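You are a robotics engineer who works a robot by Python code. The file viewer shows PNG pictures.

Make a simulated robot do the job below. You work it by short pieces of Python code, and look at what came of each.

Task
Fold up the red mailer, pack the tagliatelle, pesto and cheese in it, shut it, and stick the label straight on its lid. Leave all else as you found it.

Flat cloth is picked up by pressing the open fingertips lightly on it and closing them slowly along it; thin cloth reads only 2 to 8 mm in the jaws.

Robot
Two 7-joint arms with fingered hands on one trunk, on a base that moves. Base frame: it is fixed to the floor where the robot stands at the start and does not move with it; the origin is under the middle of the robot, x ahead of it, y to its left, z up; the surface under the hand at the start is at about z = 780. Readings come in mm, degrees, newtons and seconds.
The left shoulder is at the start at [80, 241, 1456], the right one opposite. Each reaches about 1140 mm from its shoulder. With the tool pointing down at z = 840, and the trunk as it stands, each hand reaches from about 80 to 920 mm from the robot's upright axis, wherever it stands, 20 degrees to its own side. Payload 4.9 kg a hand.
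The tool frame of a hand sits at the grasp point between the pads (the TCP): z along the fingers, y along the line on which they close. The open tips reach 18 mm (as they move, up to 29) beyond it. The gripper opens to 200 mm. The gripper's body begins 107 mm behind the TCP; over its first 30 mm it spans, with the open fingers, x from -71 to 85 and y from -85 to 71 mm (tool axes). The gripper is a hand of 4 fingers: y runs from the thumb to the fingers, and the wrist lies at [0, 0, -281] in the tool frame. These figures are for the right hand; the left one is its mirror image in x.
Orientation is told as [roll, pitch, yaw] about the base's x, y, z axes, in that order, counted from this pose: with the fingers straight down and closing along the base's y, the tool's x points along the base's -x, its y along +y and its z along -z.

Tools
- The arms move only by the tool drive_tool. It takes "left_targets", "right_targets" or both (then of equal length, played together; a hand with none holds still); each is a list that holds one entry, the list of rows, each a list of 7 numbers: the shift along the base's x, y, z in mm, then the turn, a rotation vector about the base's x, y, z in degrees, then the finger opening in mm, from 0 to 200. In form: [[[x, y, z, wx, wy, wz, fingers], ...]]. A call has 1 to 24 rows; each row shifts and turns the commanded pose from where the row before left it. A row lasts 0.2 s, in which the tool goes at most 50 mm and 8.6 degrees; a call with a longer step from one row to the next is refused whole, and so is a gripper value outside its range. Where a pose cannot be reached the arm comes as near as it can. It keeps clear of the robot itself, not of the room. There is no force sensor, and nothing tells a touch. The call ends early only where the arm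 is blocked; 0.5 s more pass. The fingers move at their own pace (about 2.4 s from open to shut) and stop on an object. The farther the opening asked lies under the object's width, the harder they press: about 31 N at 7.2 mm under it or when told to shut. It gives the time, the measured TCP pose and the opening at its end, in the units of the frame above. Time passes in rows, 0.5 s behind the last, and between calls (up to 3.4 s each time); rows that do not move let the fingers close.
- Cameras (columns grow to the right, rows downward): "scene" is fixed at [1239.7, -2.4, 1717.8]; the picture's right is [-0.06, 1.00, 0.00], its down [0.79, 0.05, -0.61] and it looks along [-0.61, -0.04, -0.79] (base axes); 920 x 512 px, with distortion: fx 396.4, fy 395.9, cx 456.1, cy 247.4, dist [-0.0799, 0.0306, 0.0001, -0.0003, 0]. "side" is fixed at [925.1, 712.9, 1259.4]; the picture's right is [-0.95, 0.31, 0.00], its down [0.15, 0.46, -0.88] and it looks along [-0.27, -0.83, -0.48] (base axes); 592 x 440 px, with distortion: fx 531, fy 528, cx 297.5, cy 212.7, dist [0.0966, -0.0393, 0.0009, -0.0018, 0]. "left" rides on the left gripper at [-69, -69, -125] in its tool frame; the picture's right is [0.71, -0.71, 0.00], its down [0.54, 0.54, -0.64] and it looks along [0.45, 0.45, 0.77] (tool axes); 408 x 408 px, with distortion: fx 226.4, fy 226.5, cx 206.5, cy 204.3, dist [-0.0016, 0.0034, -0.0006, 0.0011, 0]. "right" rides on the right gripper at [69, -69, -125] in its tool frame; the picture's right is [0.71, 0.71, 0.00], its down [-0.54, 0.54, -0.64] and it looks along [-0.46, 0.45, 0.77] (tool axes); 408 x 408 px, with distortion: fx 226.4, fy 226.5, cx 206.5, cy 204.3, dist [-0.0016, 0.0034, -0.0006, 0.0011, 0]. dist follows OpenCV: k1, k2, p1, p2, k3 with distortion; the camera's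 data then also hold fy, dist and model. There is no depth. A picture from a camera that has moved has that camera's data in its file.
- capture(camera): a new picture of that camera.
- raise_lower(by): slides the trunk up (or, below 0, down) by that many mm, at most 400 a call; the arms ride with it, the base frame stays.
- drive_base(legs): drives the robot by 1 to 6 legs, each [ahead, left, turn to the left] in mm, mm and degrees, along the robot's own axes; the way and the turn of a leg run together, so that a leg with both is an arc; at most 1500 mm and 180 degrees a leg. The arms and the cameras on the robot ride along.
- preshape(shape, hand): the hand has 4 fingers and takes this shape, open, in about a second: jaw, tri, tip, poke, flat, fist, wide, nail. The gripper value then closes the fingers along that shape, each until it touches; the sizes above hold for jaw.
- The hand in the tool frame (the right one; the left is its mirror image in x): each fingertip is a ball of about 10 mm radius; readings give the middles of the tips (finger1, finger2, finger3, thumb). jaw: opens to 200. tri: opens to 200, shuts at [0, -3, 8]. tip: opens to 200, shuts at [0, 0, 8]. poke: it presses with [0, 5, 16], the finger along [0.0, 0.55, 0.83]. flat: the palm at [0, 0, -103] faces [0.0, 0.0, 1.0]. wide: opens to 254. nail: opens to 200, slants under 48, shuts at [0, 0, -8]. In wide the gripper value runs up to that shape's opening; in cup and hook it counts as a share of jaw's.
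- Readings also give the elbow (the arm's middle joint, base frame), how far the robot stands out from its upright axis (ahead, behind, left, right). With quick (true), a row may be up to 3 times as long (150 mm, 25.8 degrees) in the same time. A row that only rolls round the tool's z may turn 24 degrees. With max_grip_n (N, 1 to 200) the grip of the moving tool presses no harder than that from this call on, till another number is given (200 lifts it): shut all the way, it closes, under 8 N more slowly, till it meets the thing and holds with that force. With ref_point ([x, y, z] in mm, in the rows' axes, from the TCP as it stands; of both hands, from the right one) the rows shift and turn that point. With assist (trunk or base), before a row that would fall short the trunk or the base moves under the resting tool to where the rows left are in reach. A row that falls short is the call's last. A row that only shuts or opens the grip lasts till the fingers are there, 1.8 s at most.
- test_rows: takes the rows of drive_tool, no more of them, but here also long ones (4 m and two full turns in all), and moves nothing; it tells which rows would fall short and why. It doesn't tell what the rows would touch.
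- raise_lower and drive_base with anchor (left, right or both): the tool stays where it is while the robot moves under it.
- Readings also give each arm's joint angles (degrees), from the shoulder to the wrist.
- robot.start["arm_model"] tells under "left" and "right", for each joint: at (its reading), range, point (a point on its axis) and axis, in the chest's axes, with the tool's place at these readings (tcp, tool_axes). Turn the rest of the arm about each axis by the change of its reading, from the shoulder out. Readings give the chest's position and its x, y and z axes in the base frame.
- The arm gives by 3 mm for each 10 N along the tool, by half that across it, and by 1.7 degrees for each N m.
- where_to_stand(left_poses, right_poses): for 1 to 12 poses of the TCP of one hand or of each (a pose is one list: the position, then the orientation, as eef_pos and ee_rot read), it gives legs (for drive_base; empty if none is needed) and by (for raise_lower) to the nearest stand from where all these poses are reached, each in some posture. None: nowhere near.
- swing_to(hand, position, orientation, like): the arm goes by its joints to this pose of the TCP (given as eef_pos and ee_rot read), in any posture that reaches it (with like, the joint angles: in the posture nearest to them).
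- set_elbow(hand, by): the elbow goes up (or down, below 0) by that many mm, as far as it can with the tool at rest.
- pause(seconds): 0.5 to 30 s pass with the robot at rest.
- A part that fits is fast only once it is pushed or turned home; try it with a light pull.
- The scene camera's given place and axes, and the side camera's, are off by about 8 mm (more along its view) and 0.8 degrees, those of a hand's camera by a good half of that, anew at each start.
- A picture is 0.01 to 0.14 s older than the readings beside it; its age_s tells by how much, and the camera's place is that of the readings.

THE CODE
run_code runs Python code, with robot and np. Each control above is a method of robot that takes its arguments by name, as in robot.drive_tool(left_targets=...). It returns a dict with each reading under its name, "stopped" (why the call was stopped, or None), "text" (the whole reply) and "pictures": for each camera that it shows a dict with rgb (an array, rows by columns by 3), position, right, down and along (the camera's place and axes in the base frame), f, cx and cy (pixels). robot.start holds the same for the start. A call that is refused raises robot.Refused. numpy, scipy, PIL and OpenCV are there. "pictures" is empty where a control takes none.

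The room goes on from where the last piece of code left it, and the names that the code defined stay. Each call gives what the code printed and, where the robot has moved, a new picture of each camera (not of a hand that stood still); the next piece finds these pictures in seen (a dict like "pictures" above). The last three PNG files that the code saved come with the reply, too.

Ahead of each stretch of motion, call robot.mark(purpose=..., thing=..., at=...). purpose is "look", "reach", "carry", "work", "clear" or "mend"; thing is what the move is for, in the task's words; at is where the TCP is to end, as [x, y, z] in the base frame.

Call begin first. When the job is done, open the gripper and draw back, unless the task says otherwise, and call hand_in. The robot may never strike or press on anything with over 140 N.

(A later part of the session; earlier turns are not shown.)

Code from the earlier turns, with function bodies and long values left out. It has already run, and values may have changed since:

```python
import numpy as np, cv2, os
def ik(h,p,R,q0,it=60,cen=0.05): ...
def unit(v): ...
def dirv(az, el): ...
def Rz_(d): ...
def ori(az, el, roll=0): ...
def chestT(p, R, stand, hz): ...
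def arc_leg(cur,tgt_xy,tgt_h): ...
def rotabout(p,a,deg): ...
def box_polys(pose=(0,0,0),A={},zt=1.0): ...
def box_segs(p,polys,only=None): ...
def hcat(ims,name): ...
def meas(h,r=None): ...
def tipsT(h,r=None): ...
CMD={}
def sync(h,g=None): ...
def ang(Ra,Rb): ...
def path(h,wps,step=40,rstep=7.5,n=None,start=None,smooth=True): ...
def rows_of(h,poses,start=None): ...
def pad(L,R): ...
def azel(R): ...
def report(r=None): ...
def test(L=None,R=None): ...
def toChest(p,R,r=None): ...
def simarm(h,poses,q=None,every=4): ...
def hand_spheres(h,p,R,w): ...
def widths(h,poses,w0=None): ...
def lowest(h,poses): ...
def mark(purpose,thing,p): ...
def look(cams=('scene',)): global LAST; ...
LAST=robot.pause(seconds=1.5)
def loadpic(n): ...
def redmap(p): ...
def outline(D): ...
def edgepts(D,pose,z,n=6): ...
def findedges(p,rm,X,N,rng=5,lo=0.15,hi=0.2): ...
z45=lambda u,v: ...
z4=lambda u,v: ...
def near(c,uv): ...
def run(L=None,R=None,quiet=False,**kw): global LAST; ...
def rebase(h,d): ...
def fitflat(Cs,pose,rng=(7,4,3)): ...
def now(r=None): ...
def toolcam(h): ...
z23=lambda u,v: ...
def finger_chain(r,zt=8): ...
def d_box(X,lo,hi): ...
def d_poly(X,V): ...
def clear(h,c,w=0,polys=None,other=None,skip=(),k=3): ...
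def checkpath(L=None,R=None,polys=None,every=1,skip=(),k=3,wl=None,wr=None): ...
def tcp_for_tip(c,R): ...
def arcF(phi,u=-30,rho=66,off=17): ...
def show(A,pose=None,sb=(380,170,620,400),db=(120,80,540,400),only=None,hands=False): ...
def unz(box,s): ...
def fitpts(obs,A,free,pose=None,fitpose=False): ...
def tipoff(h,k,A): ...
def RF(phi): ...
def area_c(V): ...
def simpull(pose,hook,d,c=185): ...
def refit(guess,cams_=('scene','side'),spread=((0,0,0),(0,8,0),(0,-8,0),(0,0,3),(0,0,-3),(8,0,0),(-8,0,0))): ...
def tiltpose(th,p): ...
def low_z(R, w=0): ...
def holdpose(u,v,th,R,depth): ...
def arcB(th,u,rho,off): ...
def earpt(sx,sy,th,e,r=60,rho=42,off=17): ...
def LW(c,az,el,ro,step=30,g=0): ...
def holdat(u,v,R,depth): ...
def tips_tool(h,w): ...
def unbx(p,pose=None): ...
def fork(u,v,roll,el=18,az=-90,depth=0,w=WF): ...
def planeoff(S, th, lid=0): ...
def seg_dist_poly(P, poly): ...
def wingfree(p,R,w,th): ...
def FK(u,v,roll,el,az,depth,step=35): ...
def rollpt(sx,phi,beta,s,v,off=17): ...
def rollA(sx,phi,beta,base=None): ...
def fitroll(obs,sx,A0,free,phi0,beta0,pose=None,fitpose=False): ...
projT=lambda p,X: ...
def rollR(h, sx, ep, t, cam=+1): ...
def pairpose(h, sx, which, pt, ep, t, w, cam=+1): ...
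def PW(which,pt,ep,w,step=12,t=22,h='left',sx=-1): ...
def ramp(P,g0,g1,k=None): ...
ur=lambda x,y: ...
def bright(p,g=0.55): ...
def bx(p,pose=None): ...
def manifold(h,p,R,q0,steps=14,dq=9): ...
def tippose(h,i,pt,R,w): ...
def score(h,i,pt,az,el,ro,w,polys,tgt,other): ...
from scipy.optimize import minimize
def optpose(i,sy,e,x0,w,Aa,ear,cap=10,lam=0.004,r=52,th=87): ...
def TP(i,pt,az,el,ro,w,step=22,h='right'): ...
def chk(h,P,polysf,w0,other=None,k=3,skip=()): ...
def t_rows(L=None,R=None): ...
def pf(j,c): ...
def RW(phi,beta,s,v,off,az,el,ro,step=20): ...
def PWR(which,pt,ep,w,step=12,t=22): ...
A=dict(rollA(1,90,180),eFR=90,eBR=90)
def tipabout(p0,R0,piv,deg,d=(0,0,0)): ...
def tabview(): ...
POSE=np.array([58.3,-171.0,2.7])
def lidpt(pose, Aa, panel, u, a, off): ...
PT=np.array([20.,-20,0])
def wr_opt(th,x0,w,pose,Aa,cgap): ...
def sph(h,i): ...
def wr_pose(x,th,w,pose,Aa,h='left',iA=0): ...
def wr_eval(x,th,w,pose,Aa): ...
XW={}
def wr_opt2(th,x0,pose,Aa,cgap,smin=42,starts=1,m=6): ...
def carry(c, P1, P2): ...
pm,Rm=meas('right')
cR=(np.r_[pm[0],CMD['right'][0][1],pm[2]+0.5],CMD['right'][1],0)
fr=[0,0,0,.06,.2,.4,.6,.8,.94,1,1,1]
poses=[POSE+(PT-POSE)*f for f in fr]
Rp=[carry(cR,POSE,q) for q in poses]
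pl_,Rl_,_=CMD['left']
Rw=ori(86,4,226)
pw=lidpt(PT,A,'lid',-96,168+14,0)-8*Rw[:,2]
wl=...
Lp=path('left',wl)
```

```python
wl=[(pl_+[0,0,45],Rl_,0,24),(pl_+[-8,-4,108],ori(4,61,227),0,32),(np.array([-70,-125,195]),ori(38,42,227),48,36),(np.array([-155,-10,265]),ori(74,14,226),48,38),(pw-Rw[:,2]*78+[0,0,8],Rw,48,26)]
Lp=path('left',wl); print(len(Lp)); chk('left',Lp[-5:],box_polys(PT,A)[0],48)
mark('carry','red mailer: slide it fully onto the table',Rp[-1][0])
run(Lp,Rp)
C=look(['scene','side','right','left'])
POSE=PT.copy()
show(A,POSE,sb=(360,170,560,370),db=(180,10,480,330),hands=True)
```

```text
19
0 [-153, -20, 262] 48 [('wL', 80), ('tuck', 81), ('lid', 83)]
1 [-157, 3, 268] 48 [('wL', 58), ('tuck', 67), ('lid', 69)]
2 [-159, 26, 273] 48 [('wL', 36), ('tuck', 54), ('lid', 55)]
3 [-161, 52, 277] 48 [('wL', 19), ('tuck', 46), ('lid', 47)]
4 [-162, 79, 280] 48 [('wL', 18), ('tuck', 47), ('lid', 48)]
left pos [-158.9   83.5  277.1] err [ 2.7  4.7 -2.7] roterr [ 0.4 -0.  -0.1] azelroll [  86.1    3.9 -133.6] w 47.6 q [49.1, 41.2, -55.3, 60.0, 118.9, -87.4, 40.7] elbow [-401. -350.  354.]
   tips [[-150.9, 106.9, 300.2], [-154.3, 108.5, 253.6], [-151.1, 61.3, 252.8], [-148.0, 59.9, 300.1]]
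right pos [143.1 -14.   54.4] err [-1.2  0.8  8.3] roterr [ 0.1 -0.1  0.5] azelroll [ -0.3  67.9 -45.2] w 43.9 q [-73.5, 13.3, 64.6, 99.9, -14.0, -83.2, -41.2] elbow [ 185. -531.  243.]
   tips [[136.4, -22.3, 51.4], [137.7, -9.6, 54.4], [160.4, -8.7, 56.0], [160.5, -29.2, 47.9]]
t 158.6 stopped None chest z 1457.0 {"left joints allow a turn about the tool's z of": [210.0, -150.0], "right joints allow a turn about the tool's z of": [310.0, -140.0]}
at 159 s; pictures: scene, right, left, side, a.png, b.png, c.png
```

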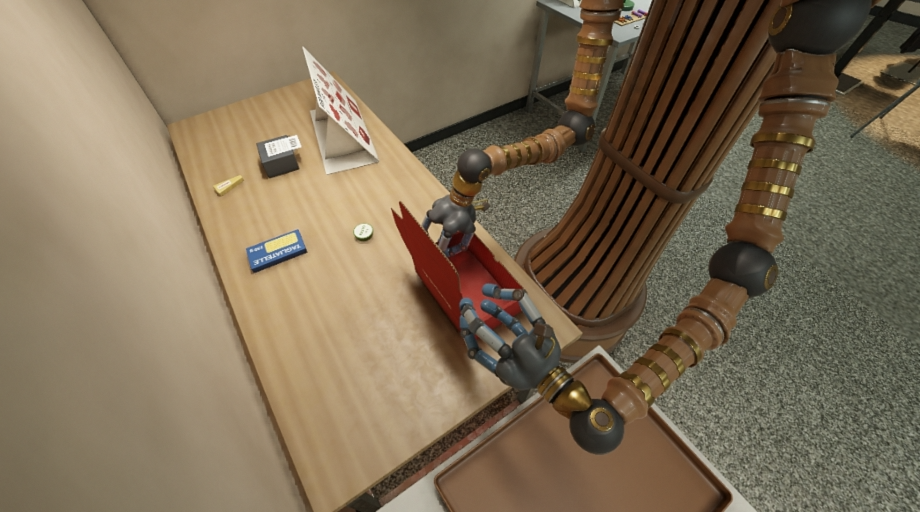

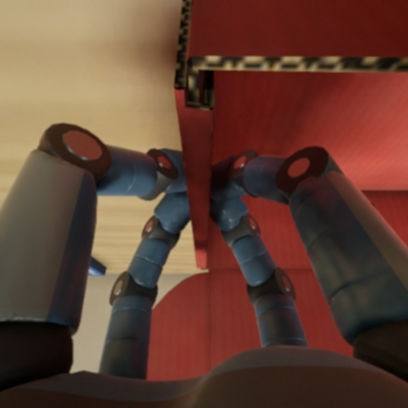

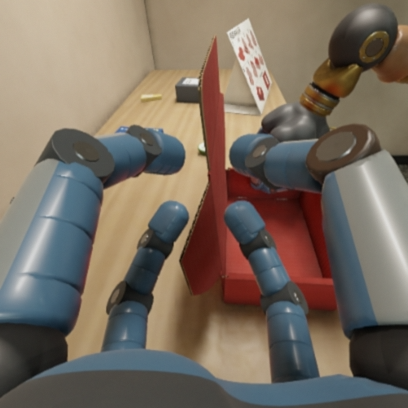

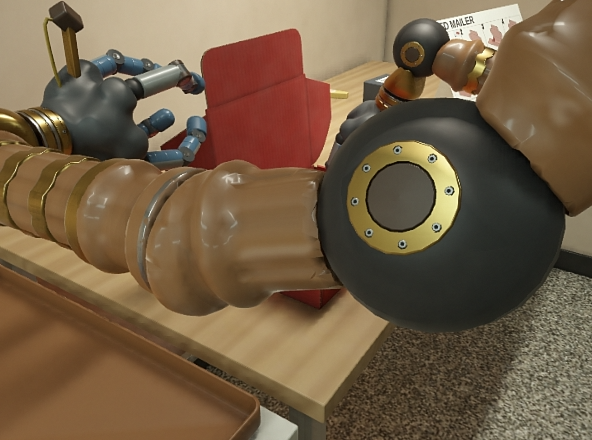

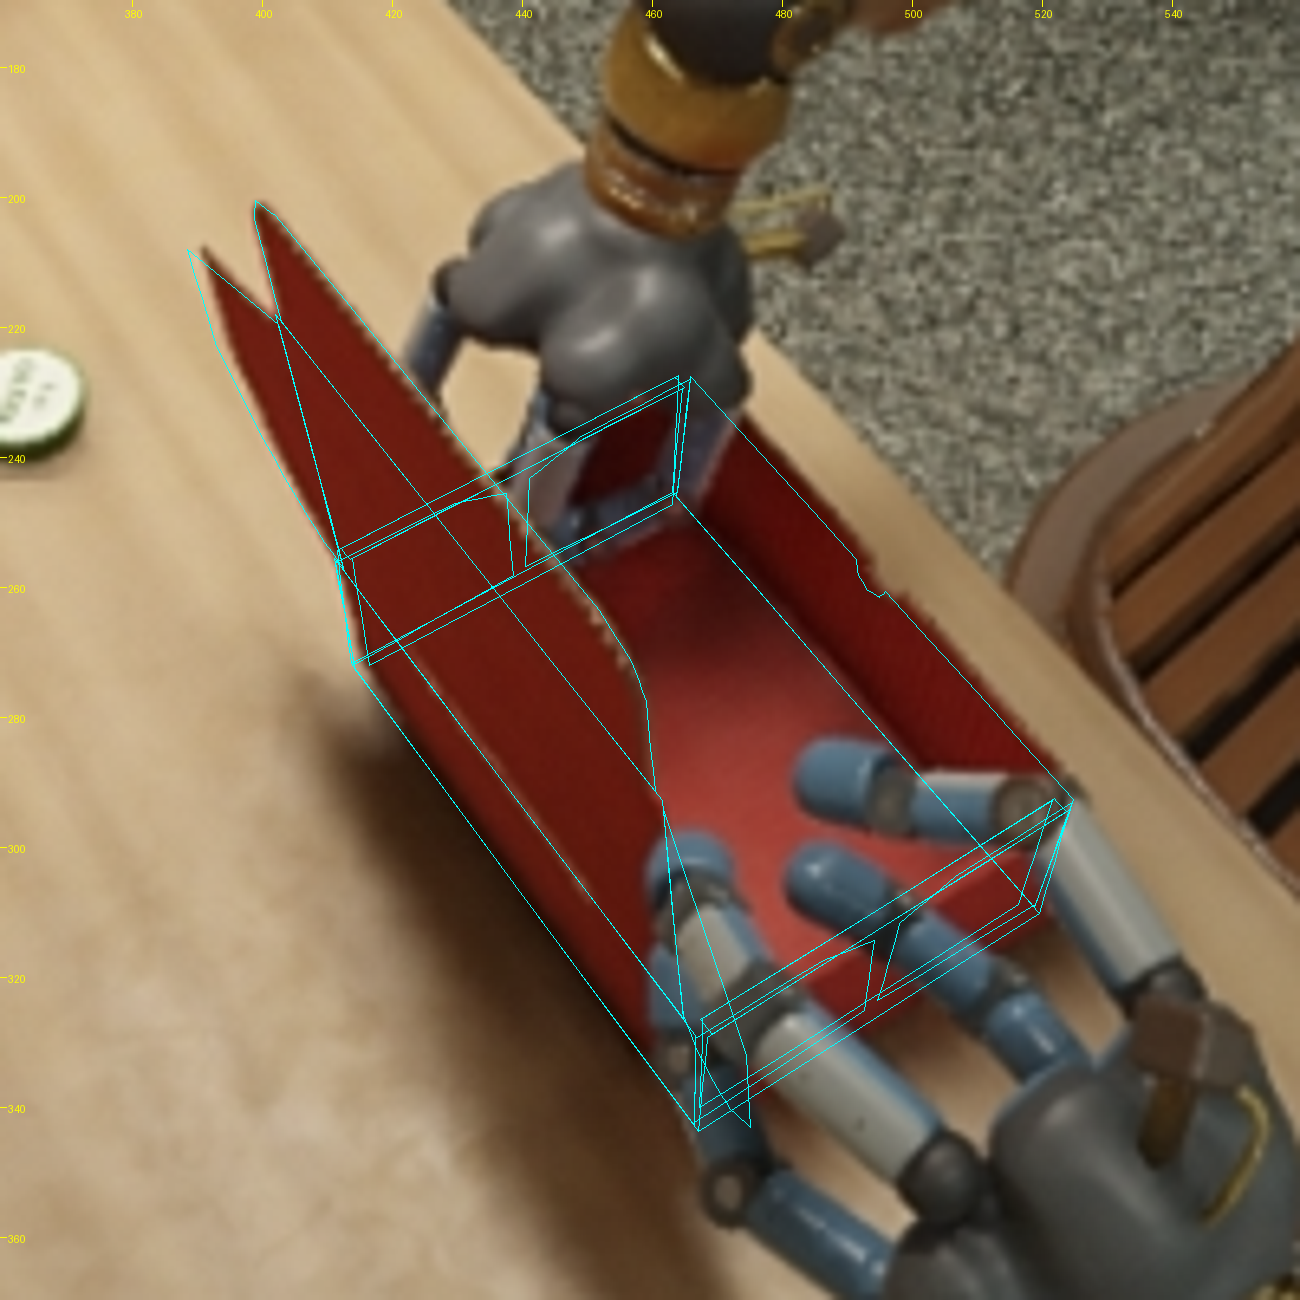

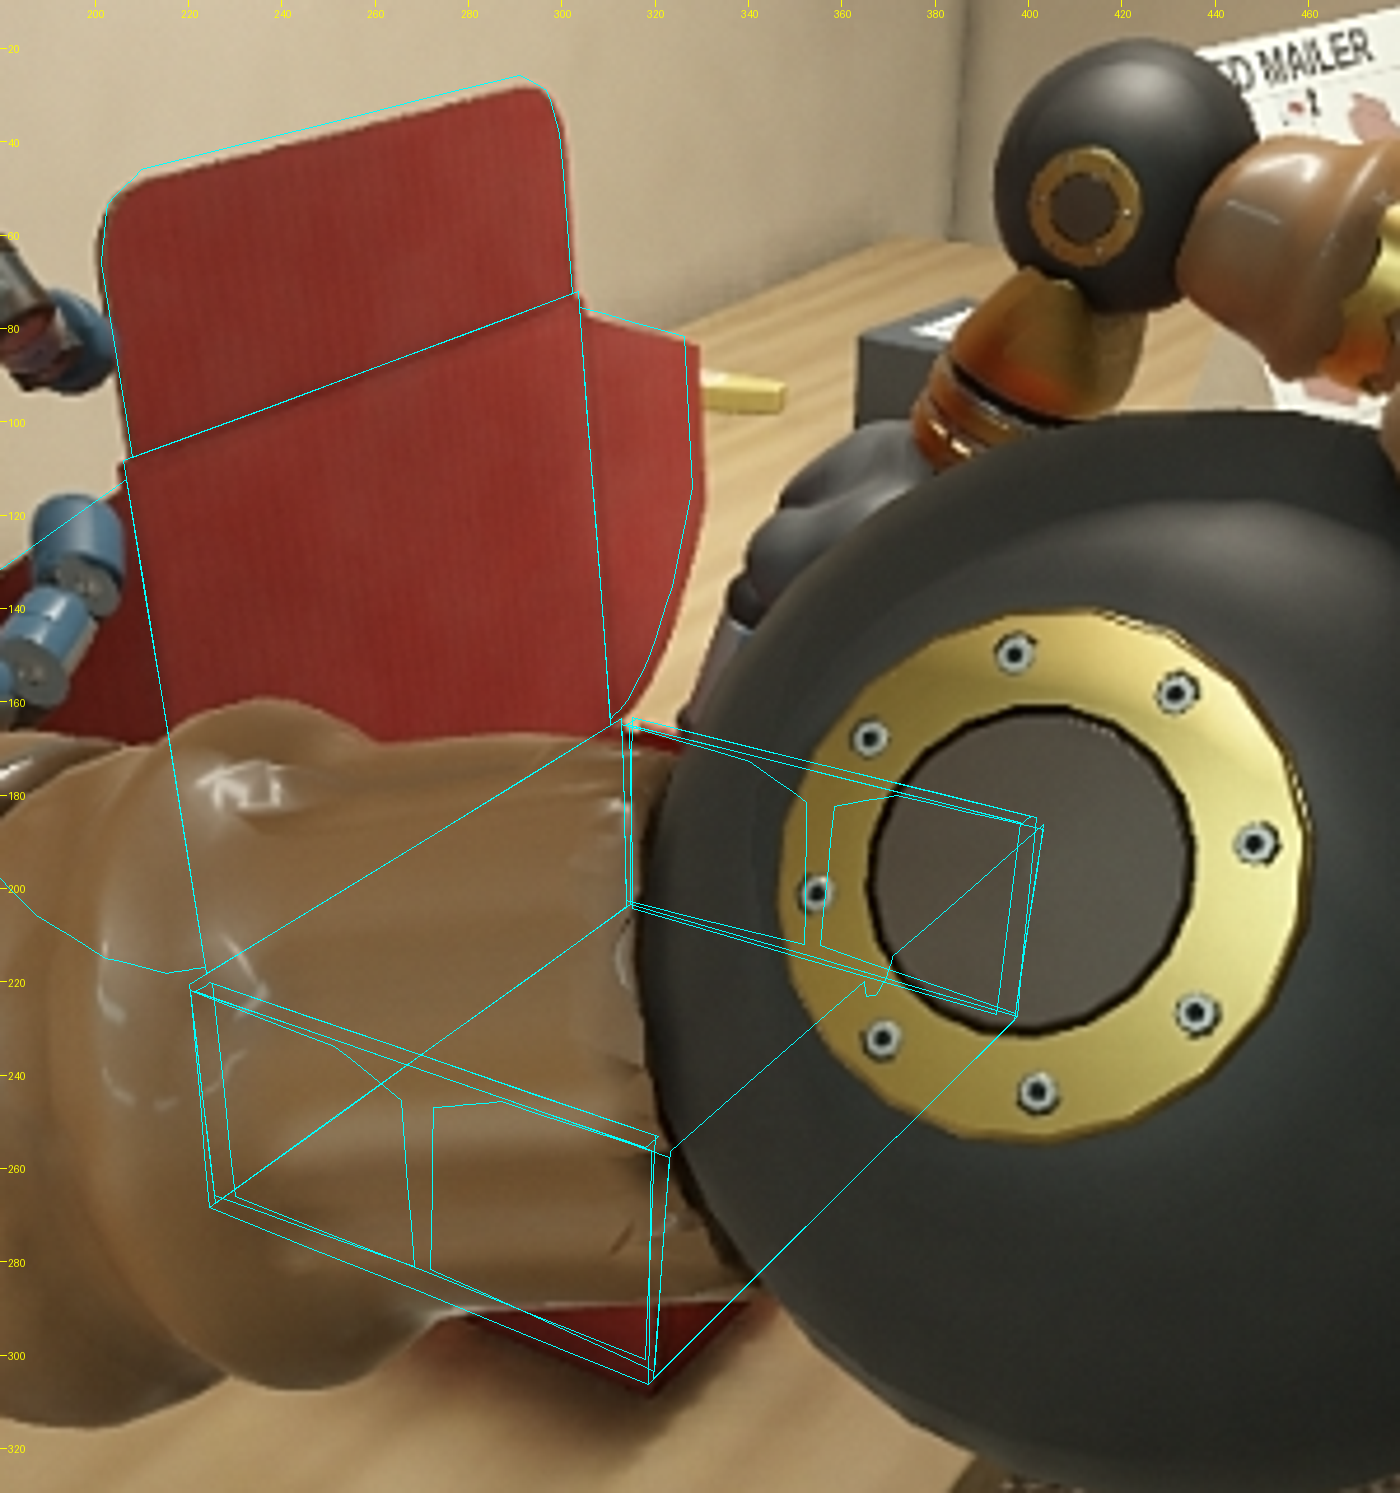

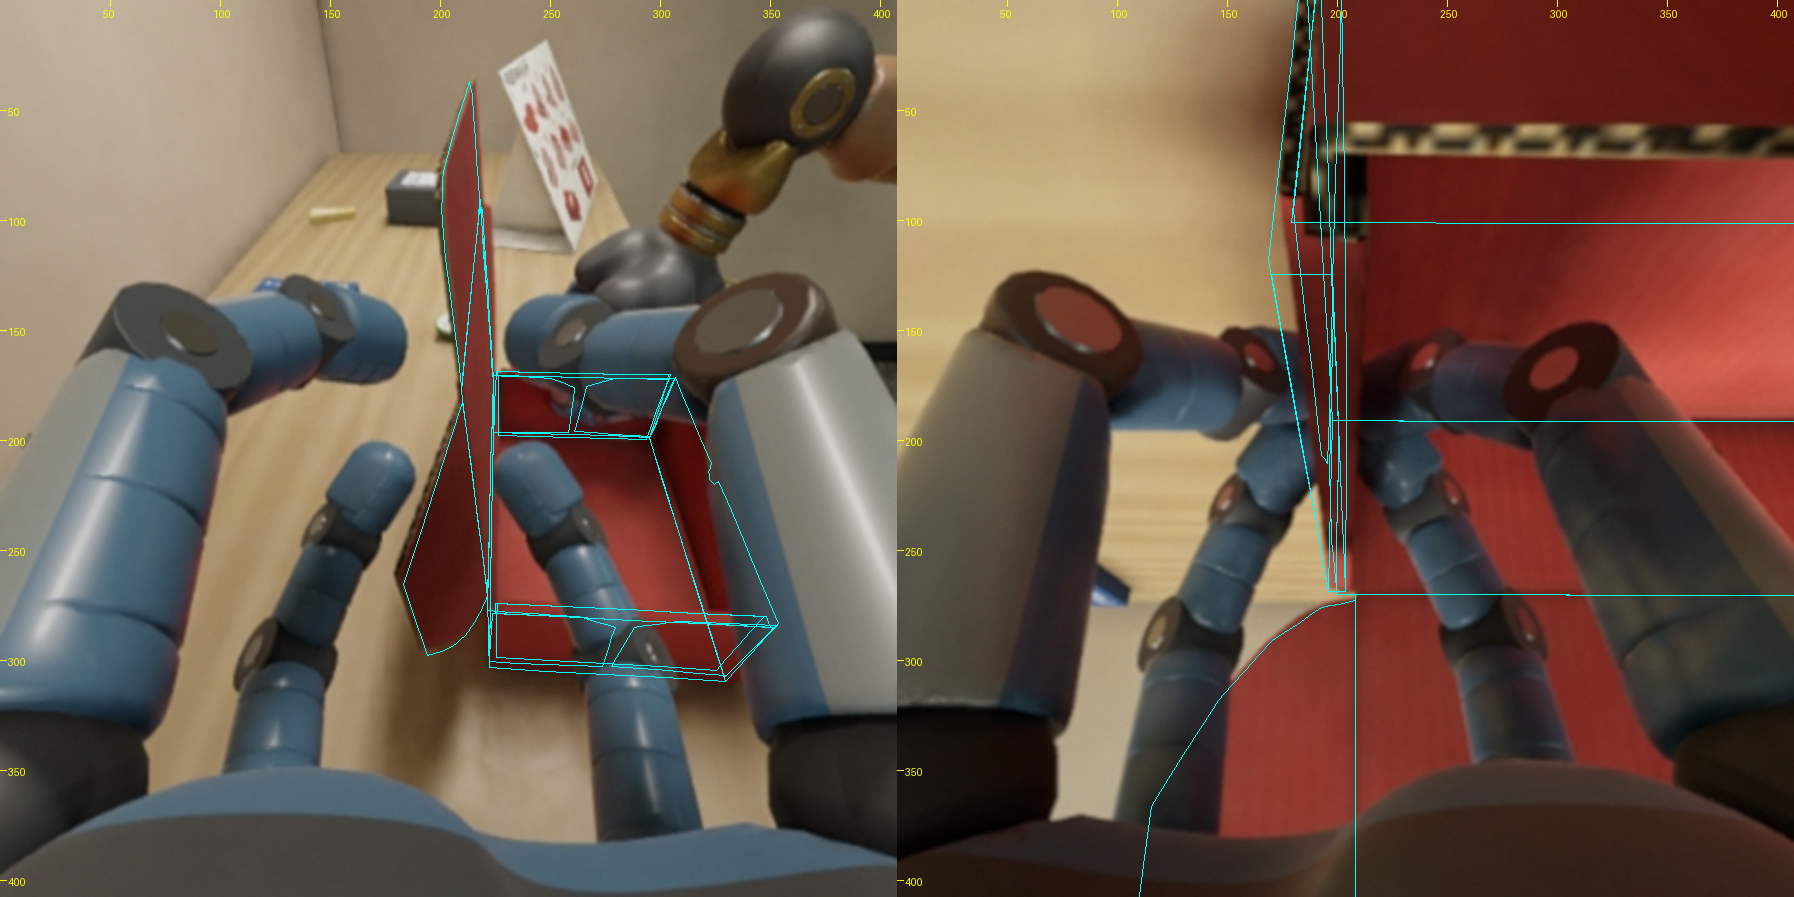

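```python
A['wR']=2; A['F']=85.5
def WR_(th,az,el,ro,s,w,step=10,u=-96):
    p,R=wr_pose([az,el,ro,s,u],th,w,POSE,A); print(th,{k:round(v) for k,v in wr_eval([az,el,ro,s,u],th,w,POSE,A).items()},p.round()); return (p,R,w,step)
ks=[WR_(0,85,4,245,44,48),WR_(25,80,0,260,44,48),WR_(50,74,-4,272,43,58),WR_(70,75,-2,277,43,72),WR_(92,77,5,281,44,82)]
err=meas('left')[0]-CMD['left'][0]; print(err)
sync('left')
wl=[(pw-Rw[:,2]*35+[0,0,3],Rw,48,24),(pw+[0,0,3],ori(86,4,229),48,18)]+ks
La=path('left',wl[:2]); chk('left',La,box_polys(POSE,A)[0],48)
Lb=path('left',ks,start=La[-1],rstep=6); print(len(La),len(Lb),[c[2] for c in Lb]); t_rows(La+Lb)
```

```text
0 {'C': 0, 'lid': 20, 'wL': 6, 'tuckA': 0, 'tuck': 11} [-85.  84. 264.]
25 {'C': 2, 'lid': 12, 'wL': 7, 'tuckA': 0, 'tuck': 12} [-83.  73. 264.]
50 {'C': 3, 'lid': 6, 'wL': 7, 'tuckA': 0, 'tuck': 6} [-81.  61. 251.]
70 {'C': 5, 'lid': 5, 'wL': 6, 'tuckA': 0, 'tuck': 8} [-84.  53. 235.]
92 {'C': 7, 'lid': 5, 'wL': 2, 'tuckA': 0, 'tuck': 18} [-90.  47. 217.]
[ 2.7  4.7 -2.7]
0 [-136, 82, 274] 48 [('wL', 11), ('tuck', 24), ('lid', 24)]
1 [-116, 82, 272] 48 [('tuck', 10), ('wL', 10), ('lid', 14)]
2 [-99, 82, 270] 48 [('tuck', 7), ('lid', 11), ('wL', 13)]
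3 [-84, 84, 269] 48 [('tuck', 8), ('lid', 9), ('wL', 15)]
4 12 [48, 48, 48, 48, 48, 58, 58, 72, 72, 82, 82, 82]
16 rows: every row is in reach
at 159 s; pictures: scene, side
```

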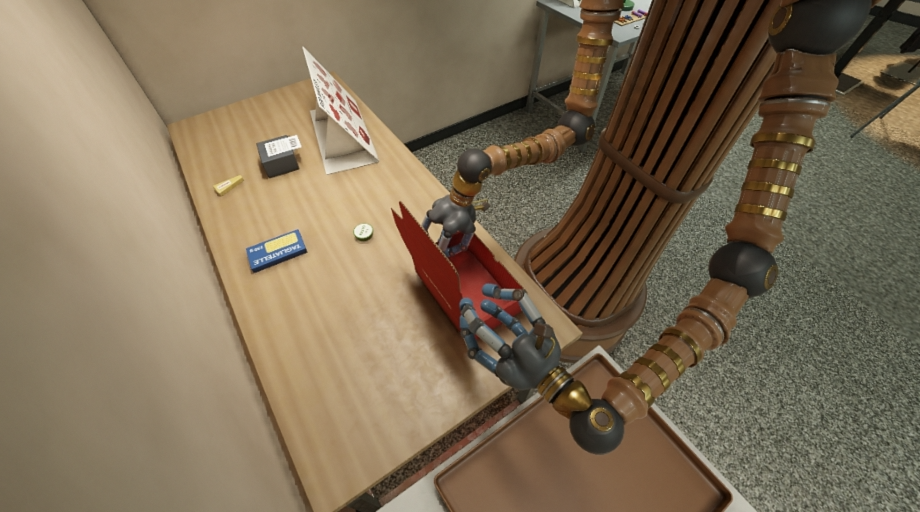

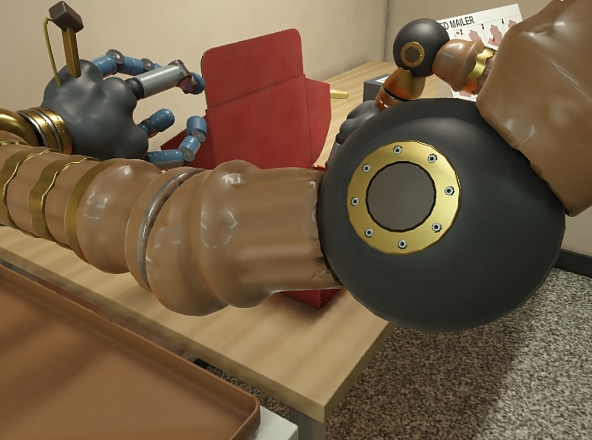

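```python
gs=[48,48,48,48,48,53,58,65,72,76,79,82]
Lb=[(p,R,g) for (p,R,_),g in zip(Lb,gs)]
mark('work','red mailer: crease the tuck flap',Lb[-1][0])
run(La+Lb[:7])
C=look(['scene','side','left'])
A['tuck']=50
show(A,POSE,sb=(360,170,560,370),db=(100,10,400,230),hands=True)
```

```text
left pos [-83.4  62.3 259.5] err [-1.6 -3.7  1.5] roterr [-0.5 -0.1  0.2] azelroll [ 76.1  -2.2 -93.4] w 58.5 q [51.3, 26.2, -52.4, 73.9, 112.6, -76.1, 3.4] elbow [-341. -418.  289.]
   tips [[-77.2, 68.0, 300.0], [-85.3, 101.7, 257.5], [-73.0, 57.3, 223.3], [-66.6, 26.7, 262.6]]
right pos [143.  -14.1  54.4] err [-1.2  0.7  8.3] roterr [ 0.1 -0.1  0.5] azelroll [ -0.3  67.9 -45.2] w 43.9 q [-73.4, 13.5, 64.6, 99.8, -14.1, -83.2, -41.3] elbow [ 181. -527.  243.]
   tips [[136.3, -22.4, 51.4], [137.7, -9.6, 54.4], [160.4, -8.8, 56.0], [160.4, -29.3, 47.9]]
t 161.3 stopped None chest z 1456.4 {"left joints allow a turn about the tool's z of": [170.0, -190.0]}
at 161 s; pictures: scene, left, side, a.png, b.png, c.png
```

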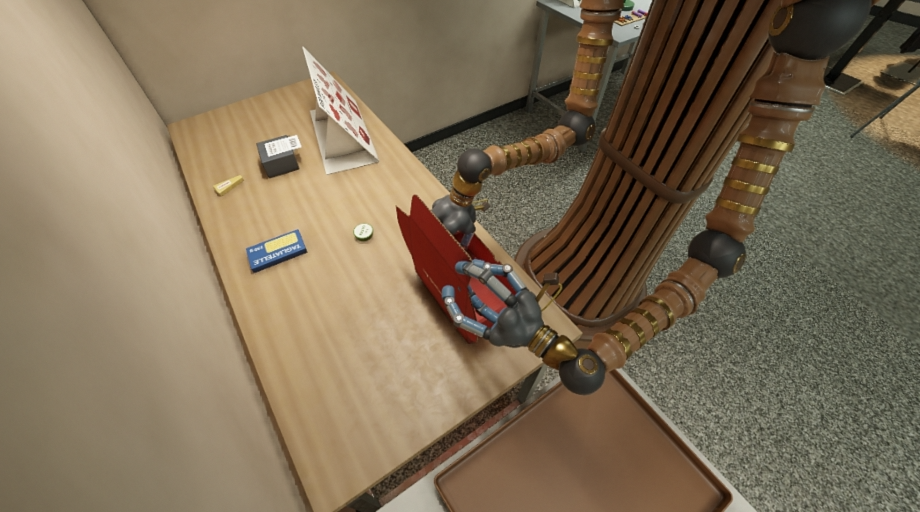

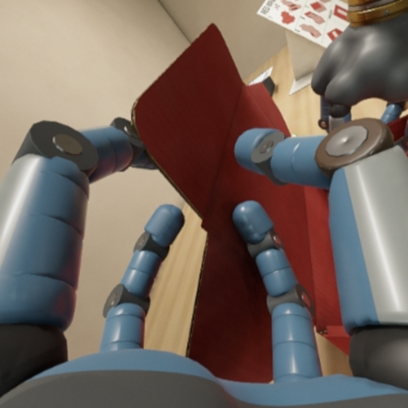

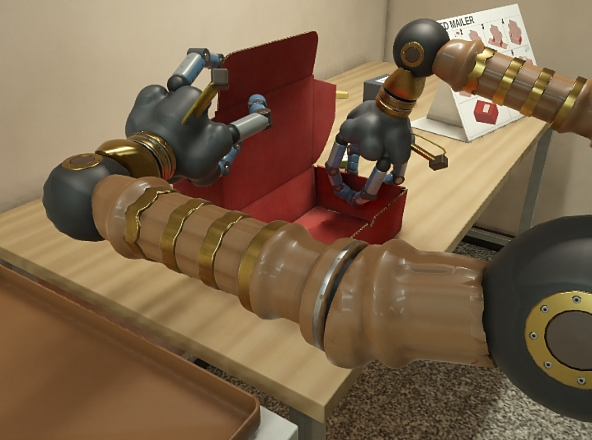

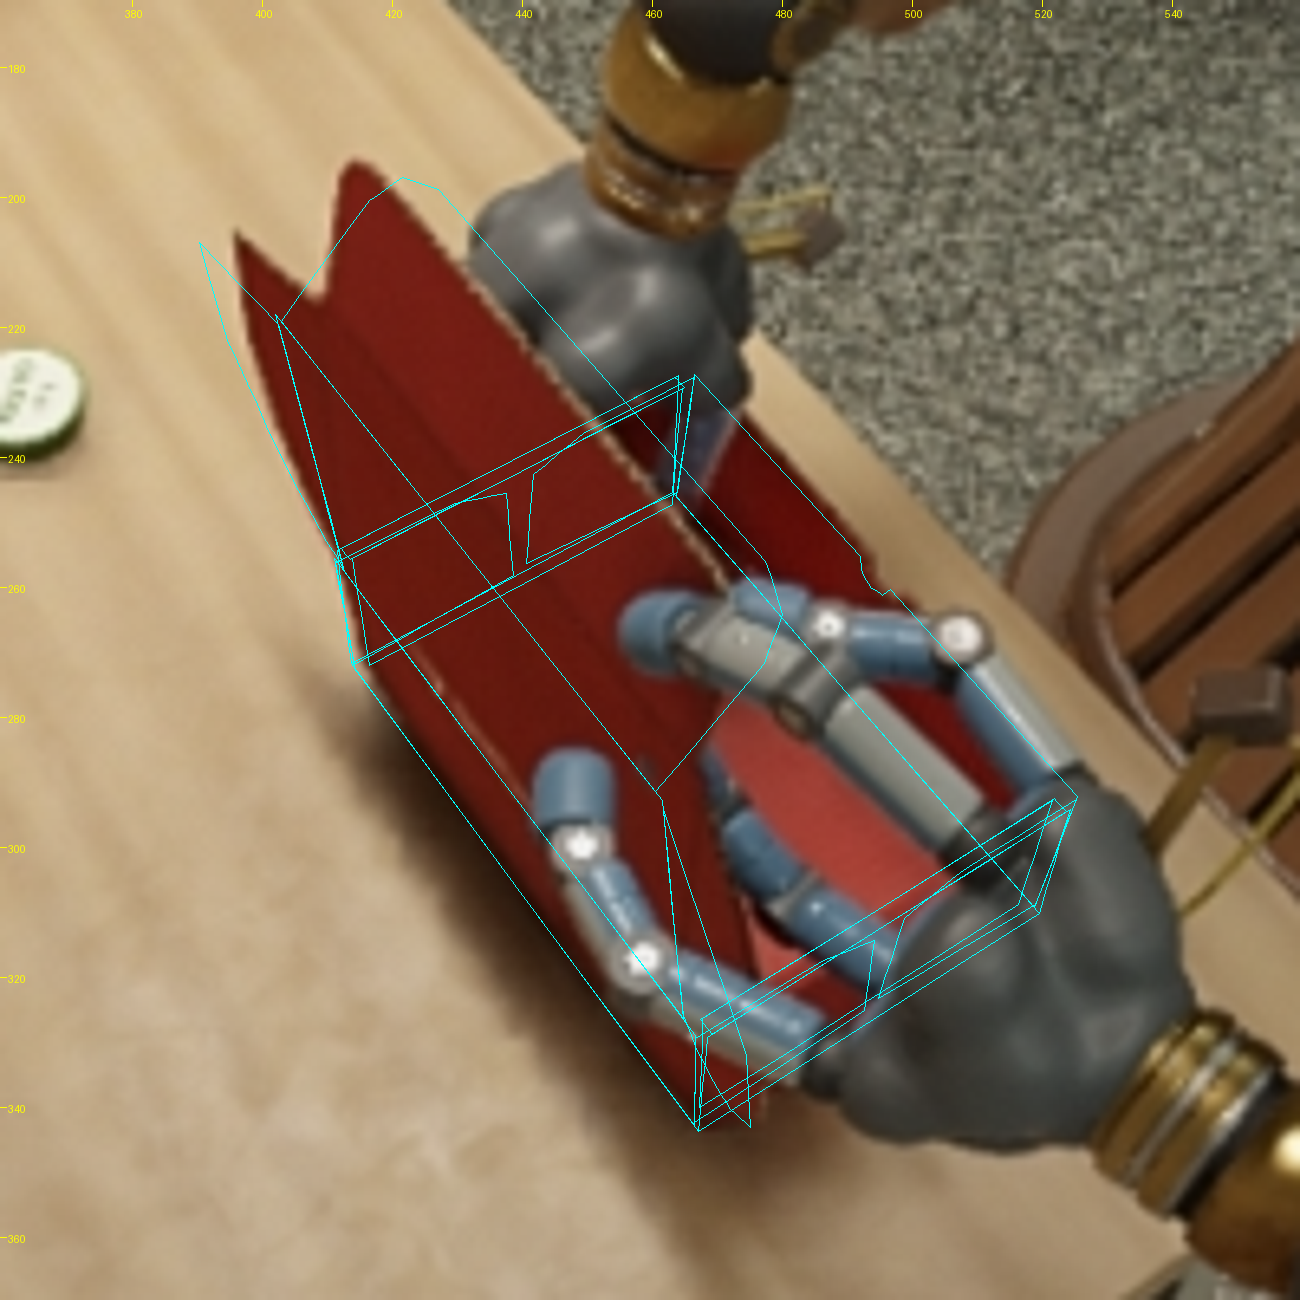

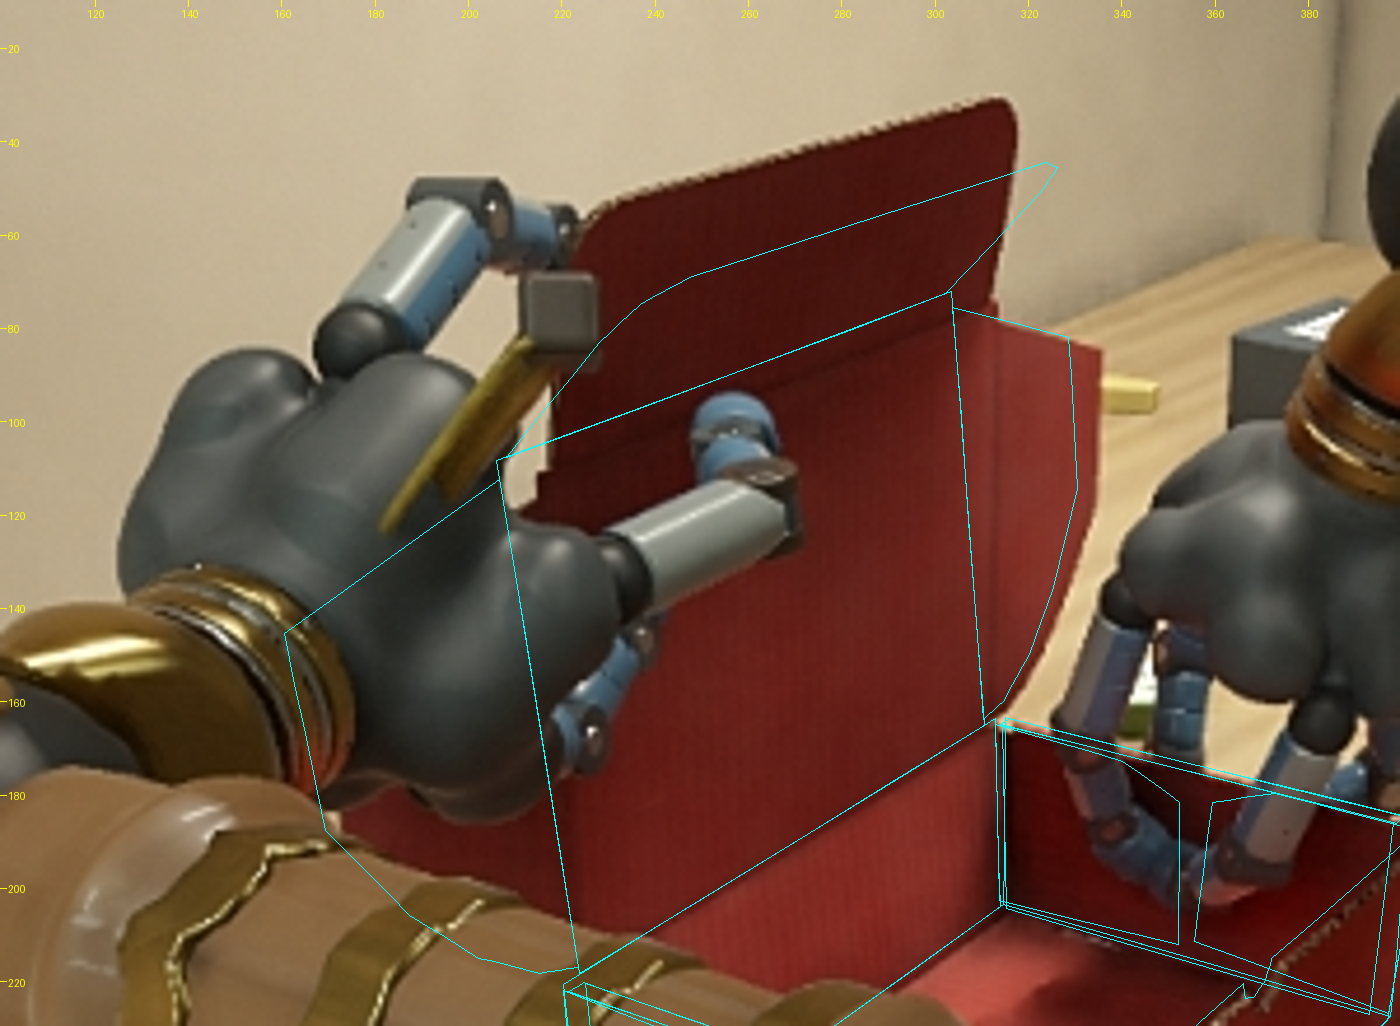

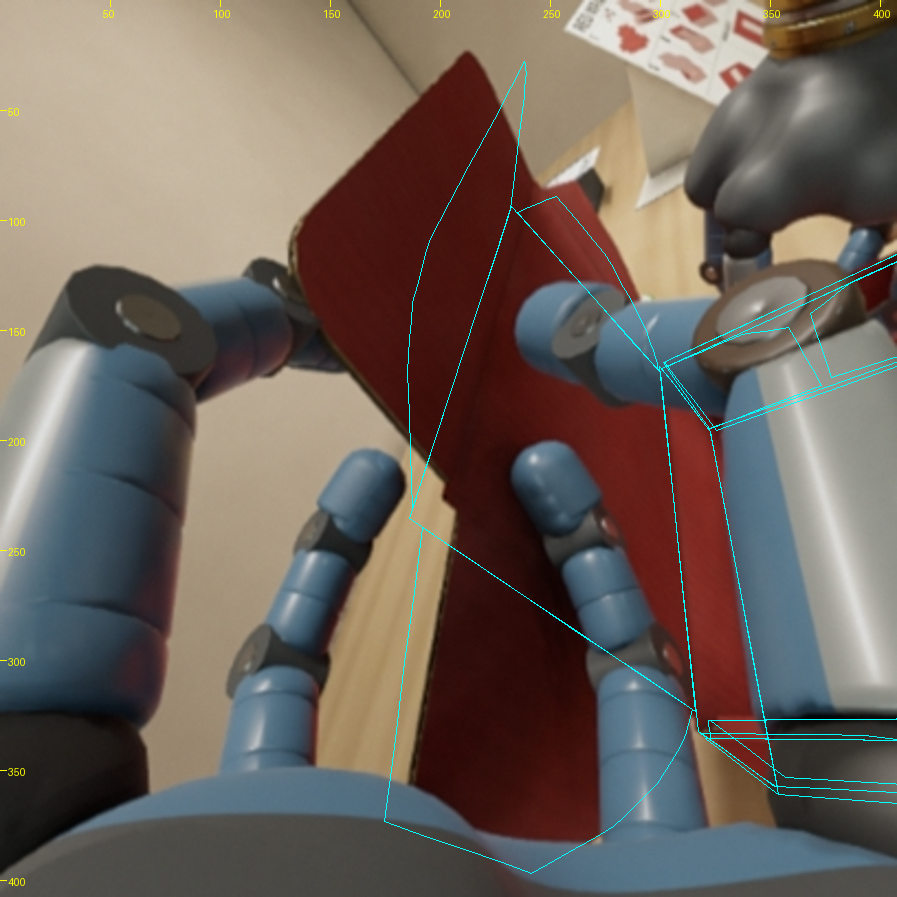

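```python
ub=unz((100,10,400,230),1400/300); ua=unz((360,170,560,370),1300/200); uc=lambda x,y:(x/2.2,y/2.2)
obs=[('side','lid',(121,337.5),ub(997,302)),('side','lid',(-121,337.5),ub(537,473)),('side','wR',(196,305),ub(1103,350)),('side','tuck',(106,411),ub(1008,100)),
     ('scene','lid',(121,337.5),ua(322,296)),('scene','wR',(196,305),ua(236,230)),('scene','tuck',(106,411),ua(350,161)),
     ('left','lid',(-121,337.5),uc(443,494)),('left','tuck',(106,411),uc(470,52)),('left','tuck',(-111,408),uc(294,232))]
A2,P2=fitpts(obs,A,['lid','tuck','wR'],fitpose=False)
A.update(A2)
pm,Rm=meas('left'); print(LAST['left_fingertips'])
T_=box_polys(POSE,A)[1]
for n in('lid','tuck'): print(n,(np.c_[tipsT('left'),np.ones(4)]@np.linalg.inv(T_[n]).T)[:,:3].round(1)-[0,169.5,0])
S_=hand_spheres('left',pm,Rm,58.5); P=box_polys(POSE,A)[0]
for n in('lid','wL','tuck'):
    d=d_poly(S_[:,:3],P[n])-S_[:,3]-1; print(n,[round(d[sph('left',i)].min(),1) for i in range(4)])
```

```text
{'lid': 3.1, 'tuck': 10.5, 'wR': 2.9} [] [-0.8 -1.2  1.4 -0.9  0.1 -1.7 -0.1 -1.2 -0.4 -0.5 -0.1 -0.6  2.  -0.4  2.4  3.2  0.1  3.   1.1 20.7]
[[-40.4, 1.7, 8.9], [0.0, 38.8, 7.5], [36.9, -5.2, 7.5], [-0.5, -38.7, 7.9]]
lid [[ -97.2  215.6   -3.2]
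 [-105.3  172.4  -36.1]
 [ -93.   139.     9. ]
 [ -86.6  178.9   38.8]]
tuck [[ -97.2  214.2  -11.8]
 [-105.3  165.7  -36.3]
 [ -93.   141.1   14.1]
 [ -86.6  185.8   36.2]]
lid [np.float64(34.8), np.float64(25.3), np.float64(-7.6), np.float64(29.0)]
wL [np.float64(45.4), np.float64(22.9), np.float64(-1.0), np.float64(43.2)]
tuck [np.float64(-3.8), np.float64(25.3), np.float64(20.2), np.float64(25.1)]
at 161 s; pictures: none, as the robot has not moved
```

```python
def wr_pose(x,th,w,pose,Aa,h='left',iA=0):
    az,el,ro,s,u=x; R=ori(az-pose[2],el,ro); return tippose(h,iA,lidpt(pose,dict(Aa,tuck=th),'tuck',u,168+s,-9),R,w),R
def wr_opt3(th,x0,Aa,cgap,smin=42,m=6):
    def f(x):
        o=wr_eval(x[:5],th,x[5],POSE,Aa); c=0
        for n in('lid','tuck'): c+=max(0,m-o[n])**2
        c+=max(0,0-o['wL'])**2+max(0,-4-o['tuckA'])**2+(max(0,-7-o['C'])**2+max(0,o['C']+7-cgap)**2)
        return c+0.01*np.sum((x-x0)**2*[1,1,.1,.3,0,.2])+0.3*(x[4]+96)**2+max(0,x[3]-58)**2+max(0,smin-x[3])**2
    s=minimize(f,x0,method='Nelder-Mead',options=dict(maxfev=1500,initial_simplex=x0+np.r_[np.zeros((1,6)),6*np.eye(6)]))
    p,R=wr_pose(s.x[:5],th,s.x[5],POSE,Aa)
    print(th,s.x.round(),round(s.fun,1),{k:round(v) for k,v in wr_eval(s.x[:5],th,s.x[5],POSE,Aa).items()},p.round(),'Ctip',(np.r_[p+R@tips_tool('left',s.x[5])[2],1]@np.linalg.inv(box_polys(POSE,Aa)[1]['lid']).T)[:3].round()-[0,169.5,0]); return s.x
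xx=np.array([76,-2,268,45,-96.,58.]); KS={}
for th,cg in((12,0),(30,0),(50,0),(70,2),(85,4),(97,6)): xx=wr_opt3(th,xx,A,cg); KS[th]=xx
```

```text
12 [ 78.  -5. 267.  46. -96.  57.] 0.2 {'C': -7, 'lid': 24, 'wL': 0, 'tuckA': -4, 'tuck': 18} [-80.  61. 260.] Ctip [-89.  138.5   5. ]
30 [ 75. -10. 275.  42. -96.  61.] 0.5 {'C': -7, 'lid': 18, 'wL': 0, 'tuckA': -4, 'tuck': 18} [-78.  55. 252.] Ctip [-84.  129.5   5. ]
50 [ 70. -13. 282.  42. -96.  66.] 0.5 {'C': -7, 'lid': 12, 'wL': 0, 'tuckA': -3, 'tuck': 12} [-78.  48. 243.] Ctip [-85.  119.5   5. ]
70 [ 68. -13. 287.  42. -96.  70.] 0.1 {'C': -5, 'lid': 6, 'wL': 0, 'tuckA': -3, 'tuck': 7} [-80.  42. 231.] Ctip [-89.  106.5   7. ]
85 [ 74.  -6. 290.  42. -96.  75.] 2.5 {'C': -2, 'lid': 6, 'wL': -1, 'tuckA': -3, 'tuck': 13} [-83.  39. 219.] Ctip [-96.   91.5  10. ]
97 [ 72.   0. 291.  42. -96.  79.] 0.5 {'C': -1, 'lid': 6, 'wL': 0, 'tuckA': -3, 'tuck': 19} [-89.  37. 210.] Ctip [-108.    79.5   10. ]
at 161 s; pictures: none, as the robot has not moved
```

```python
sync('left')
ks=[WR_(30,75,-9,275,43,61),WR_(50,71,-12,282,43,66),WR_(70,69,-11,287,43,71),WR_(85,72,-6,290,43,76),WR_(96,72,-1,291,43,80)]
Lb=path('left',ks,rstep=6); print(len(Lb))
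gs=np.interp(np.arange(len(Lb)),[0,len(Lb)-1],[61,80]); 
Lb=[(p,R,g) for (p,R,g) in Lb]; print([c[2] for c in Lb]); t_rows(Lb)
run(Lb)
C=look(['scene','side','left'])
A['tuck']=92
show(A,POSE,sb=(360,170,560,370),db=(100,10,400,230),hands=True)
```

```text
30 {'C': -6, 'lid': 18, 'wL': 0, 'tuckA': -4, 'tuck': 18} [-78.  54. 253.]
50 {'C': -5, 'lid': 11, 'wL': 1, 'tuckA': -3, 'tuck': 11} [-78.  47. 244.]
70 {'C': -3, 'lid': 6, 'wL': 1, 'tuckA': -3, 'tuck': 7} [-80.  41. 231.]
85 {'C': -2, 'lid': 5, 'wL': -1, 'tuckA': -3, 'tuck': 12} [-84.  38. 219.]
96 {'C': -1, 'lid': 6, 'wL': -2, 'tuckA': -3, 'tuck': 19} [-88.  37. 209.]
8
[61, 61, 66, 71, 71, 76, 80, 80]
8 rows: every row is in reach
left pos [-90.3  37.4 210.5] err [-1.9  0.7  1.3] roterr [-0.2 -0.7 -0.3] azelroll [ 72.3  -1.6 -69.4] w 81.5 q [54.5, 19.0, -50.3, 75.0, 106.8, -76.9, -23.6] elbow [-312. -457.  262.]
   tips [[-77.5, 19.0, 259.3], [-98.3, 84.5, 228.6], [-86.6, 62.9, 160.4], [-68.0, -4.6, 193.4]]
right pos [142.7 -15.3  53.7] err [-1.5 -0.5  7.6] roterr [0.2 0.  0.4] azelroll [ -0.4  67.8 -45. ] w 43.9 q [-73.3, 13.6, 64.5, 99.6, -14.2, -83.0, -41.2] elbow [ 183. -528.  245.]
   tips [[136.7, -23.0, 51.1], [137.6, -10.5, 53.5], [160.3, -10.3, 54.0], [158.8, -30.1, 48.5]]
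t 163.4 stopped None chest z 1456.1 {"left joints allow a turn about the tool's z of": [140.0, -200.0]}
at 164 s; pictures: scene, left, side, a.png, b.png, c.png
```

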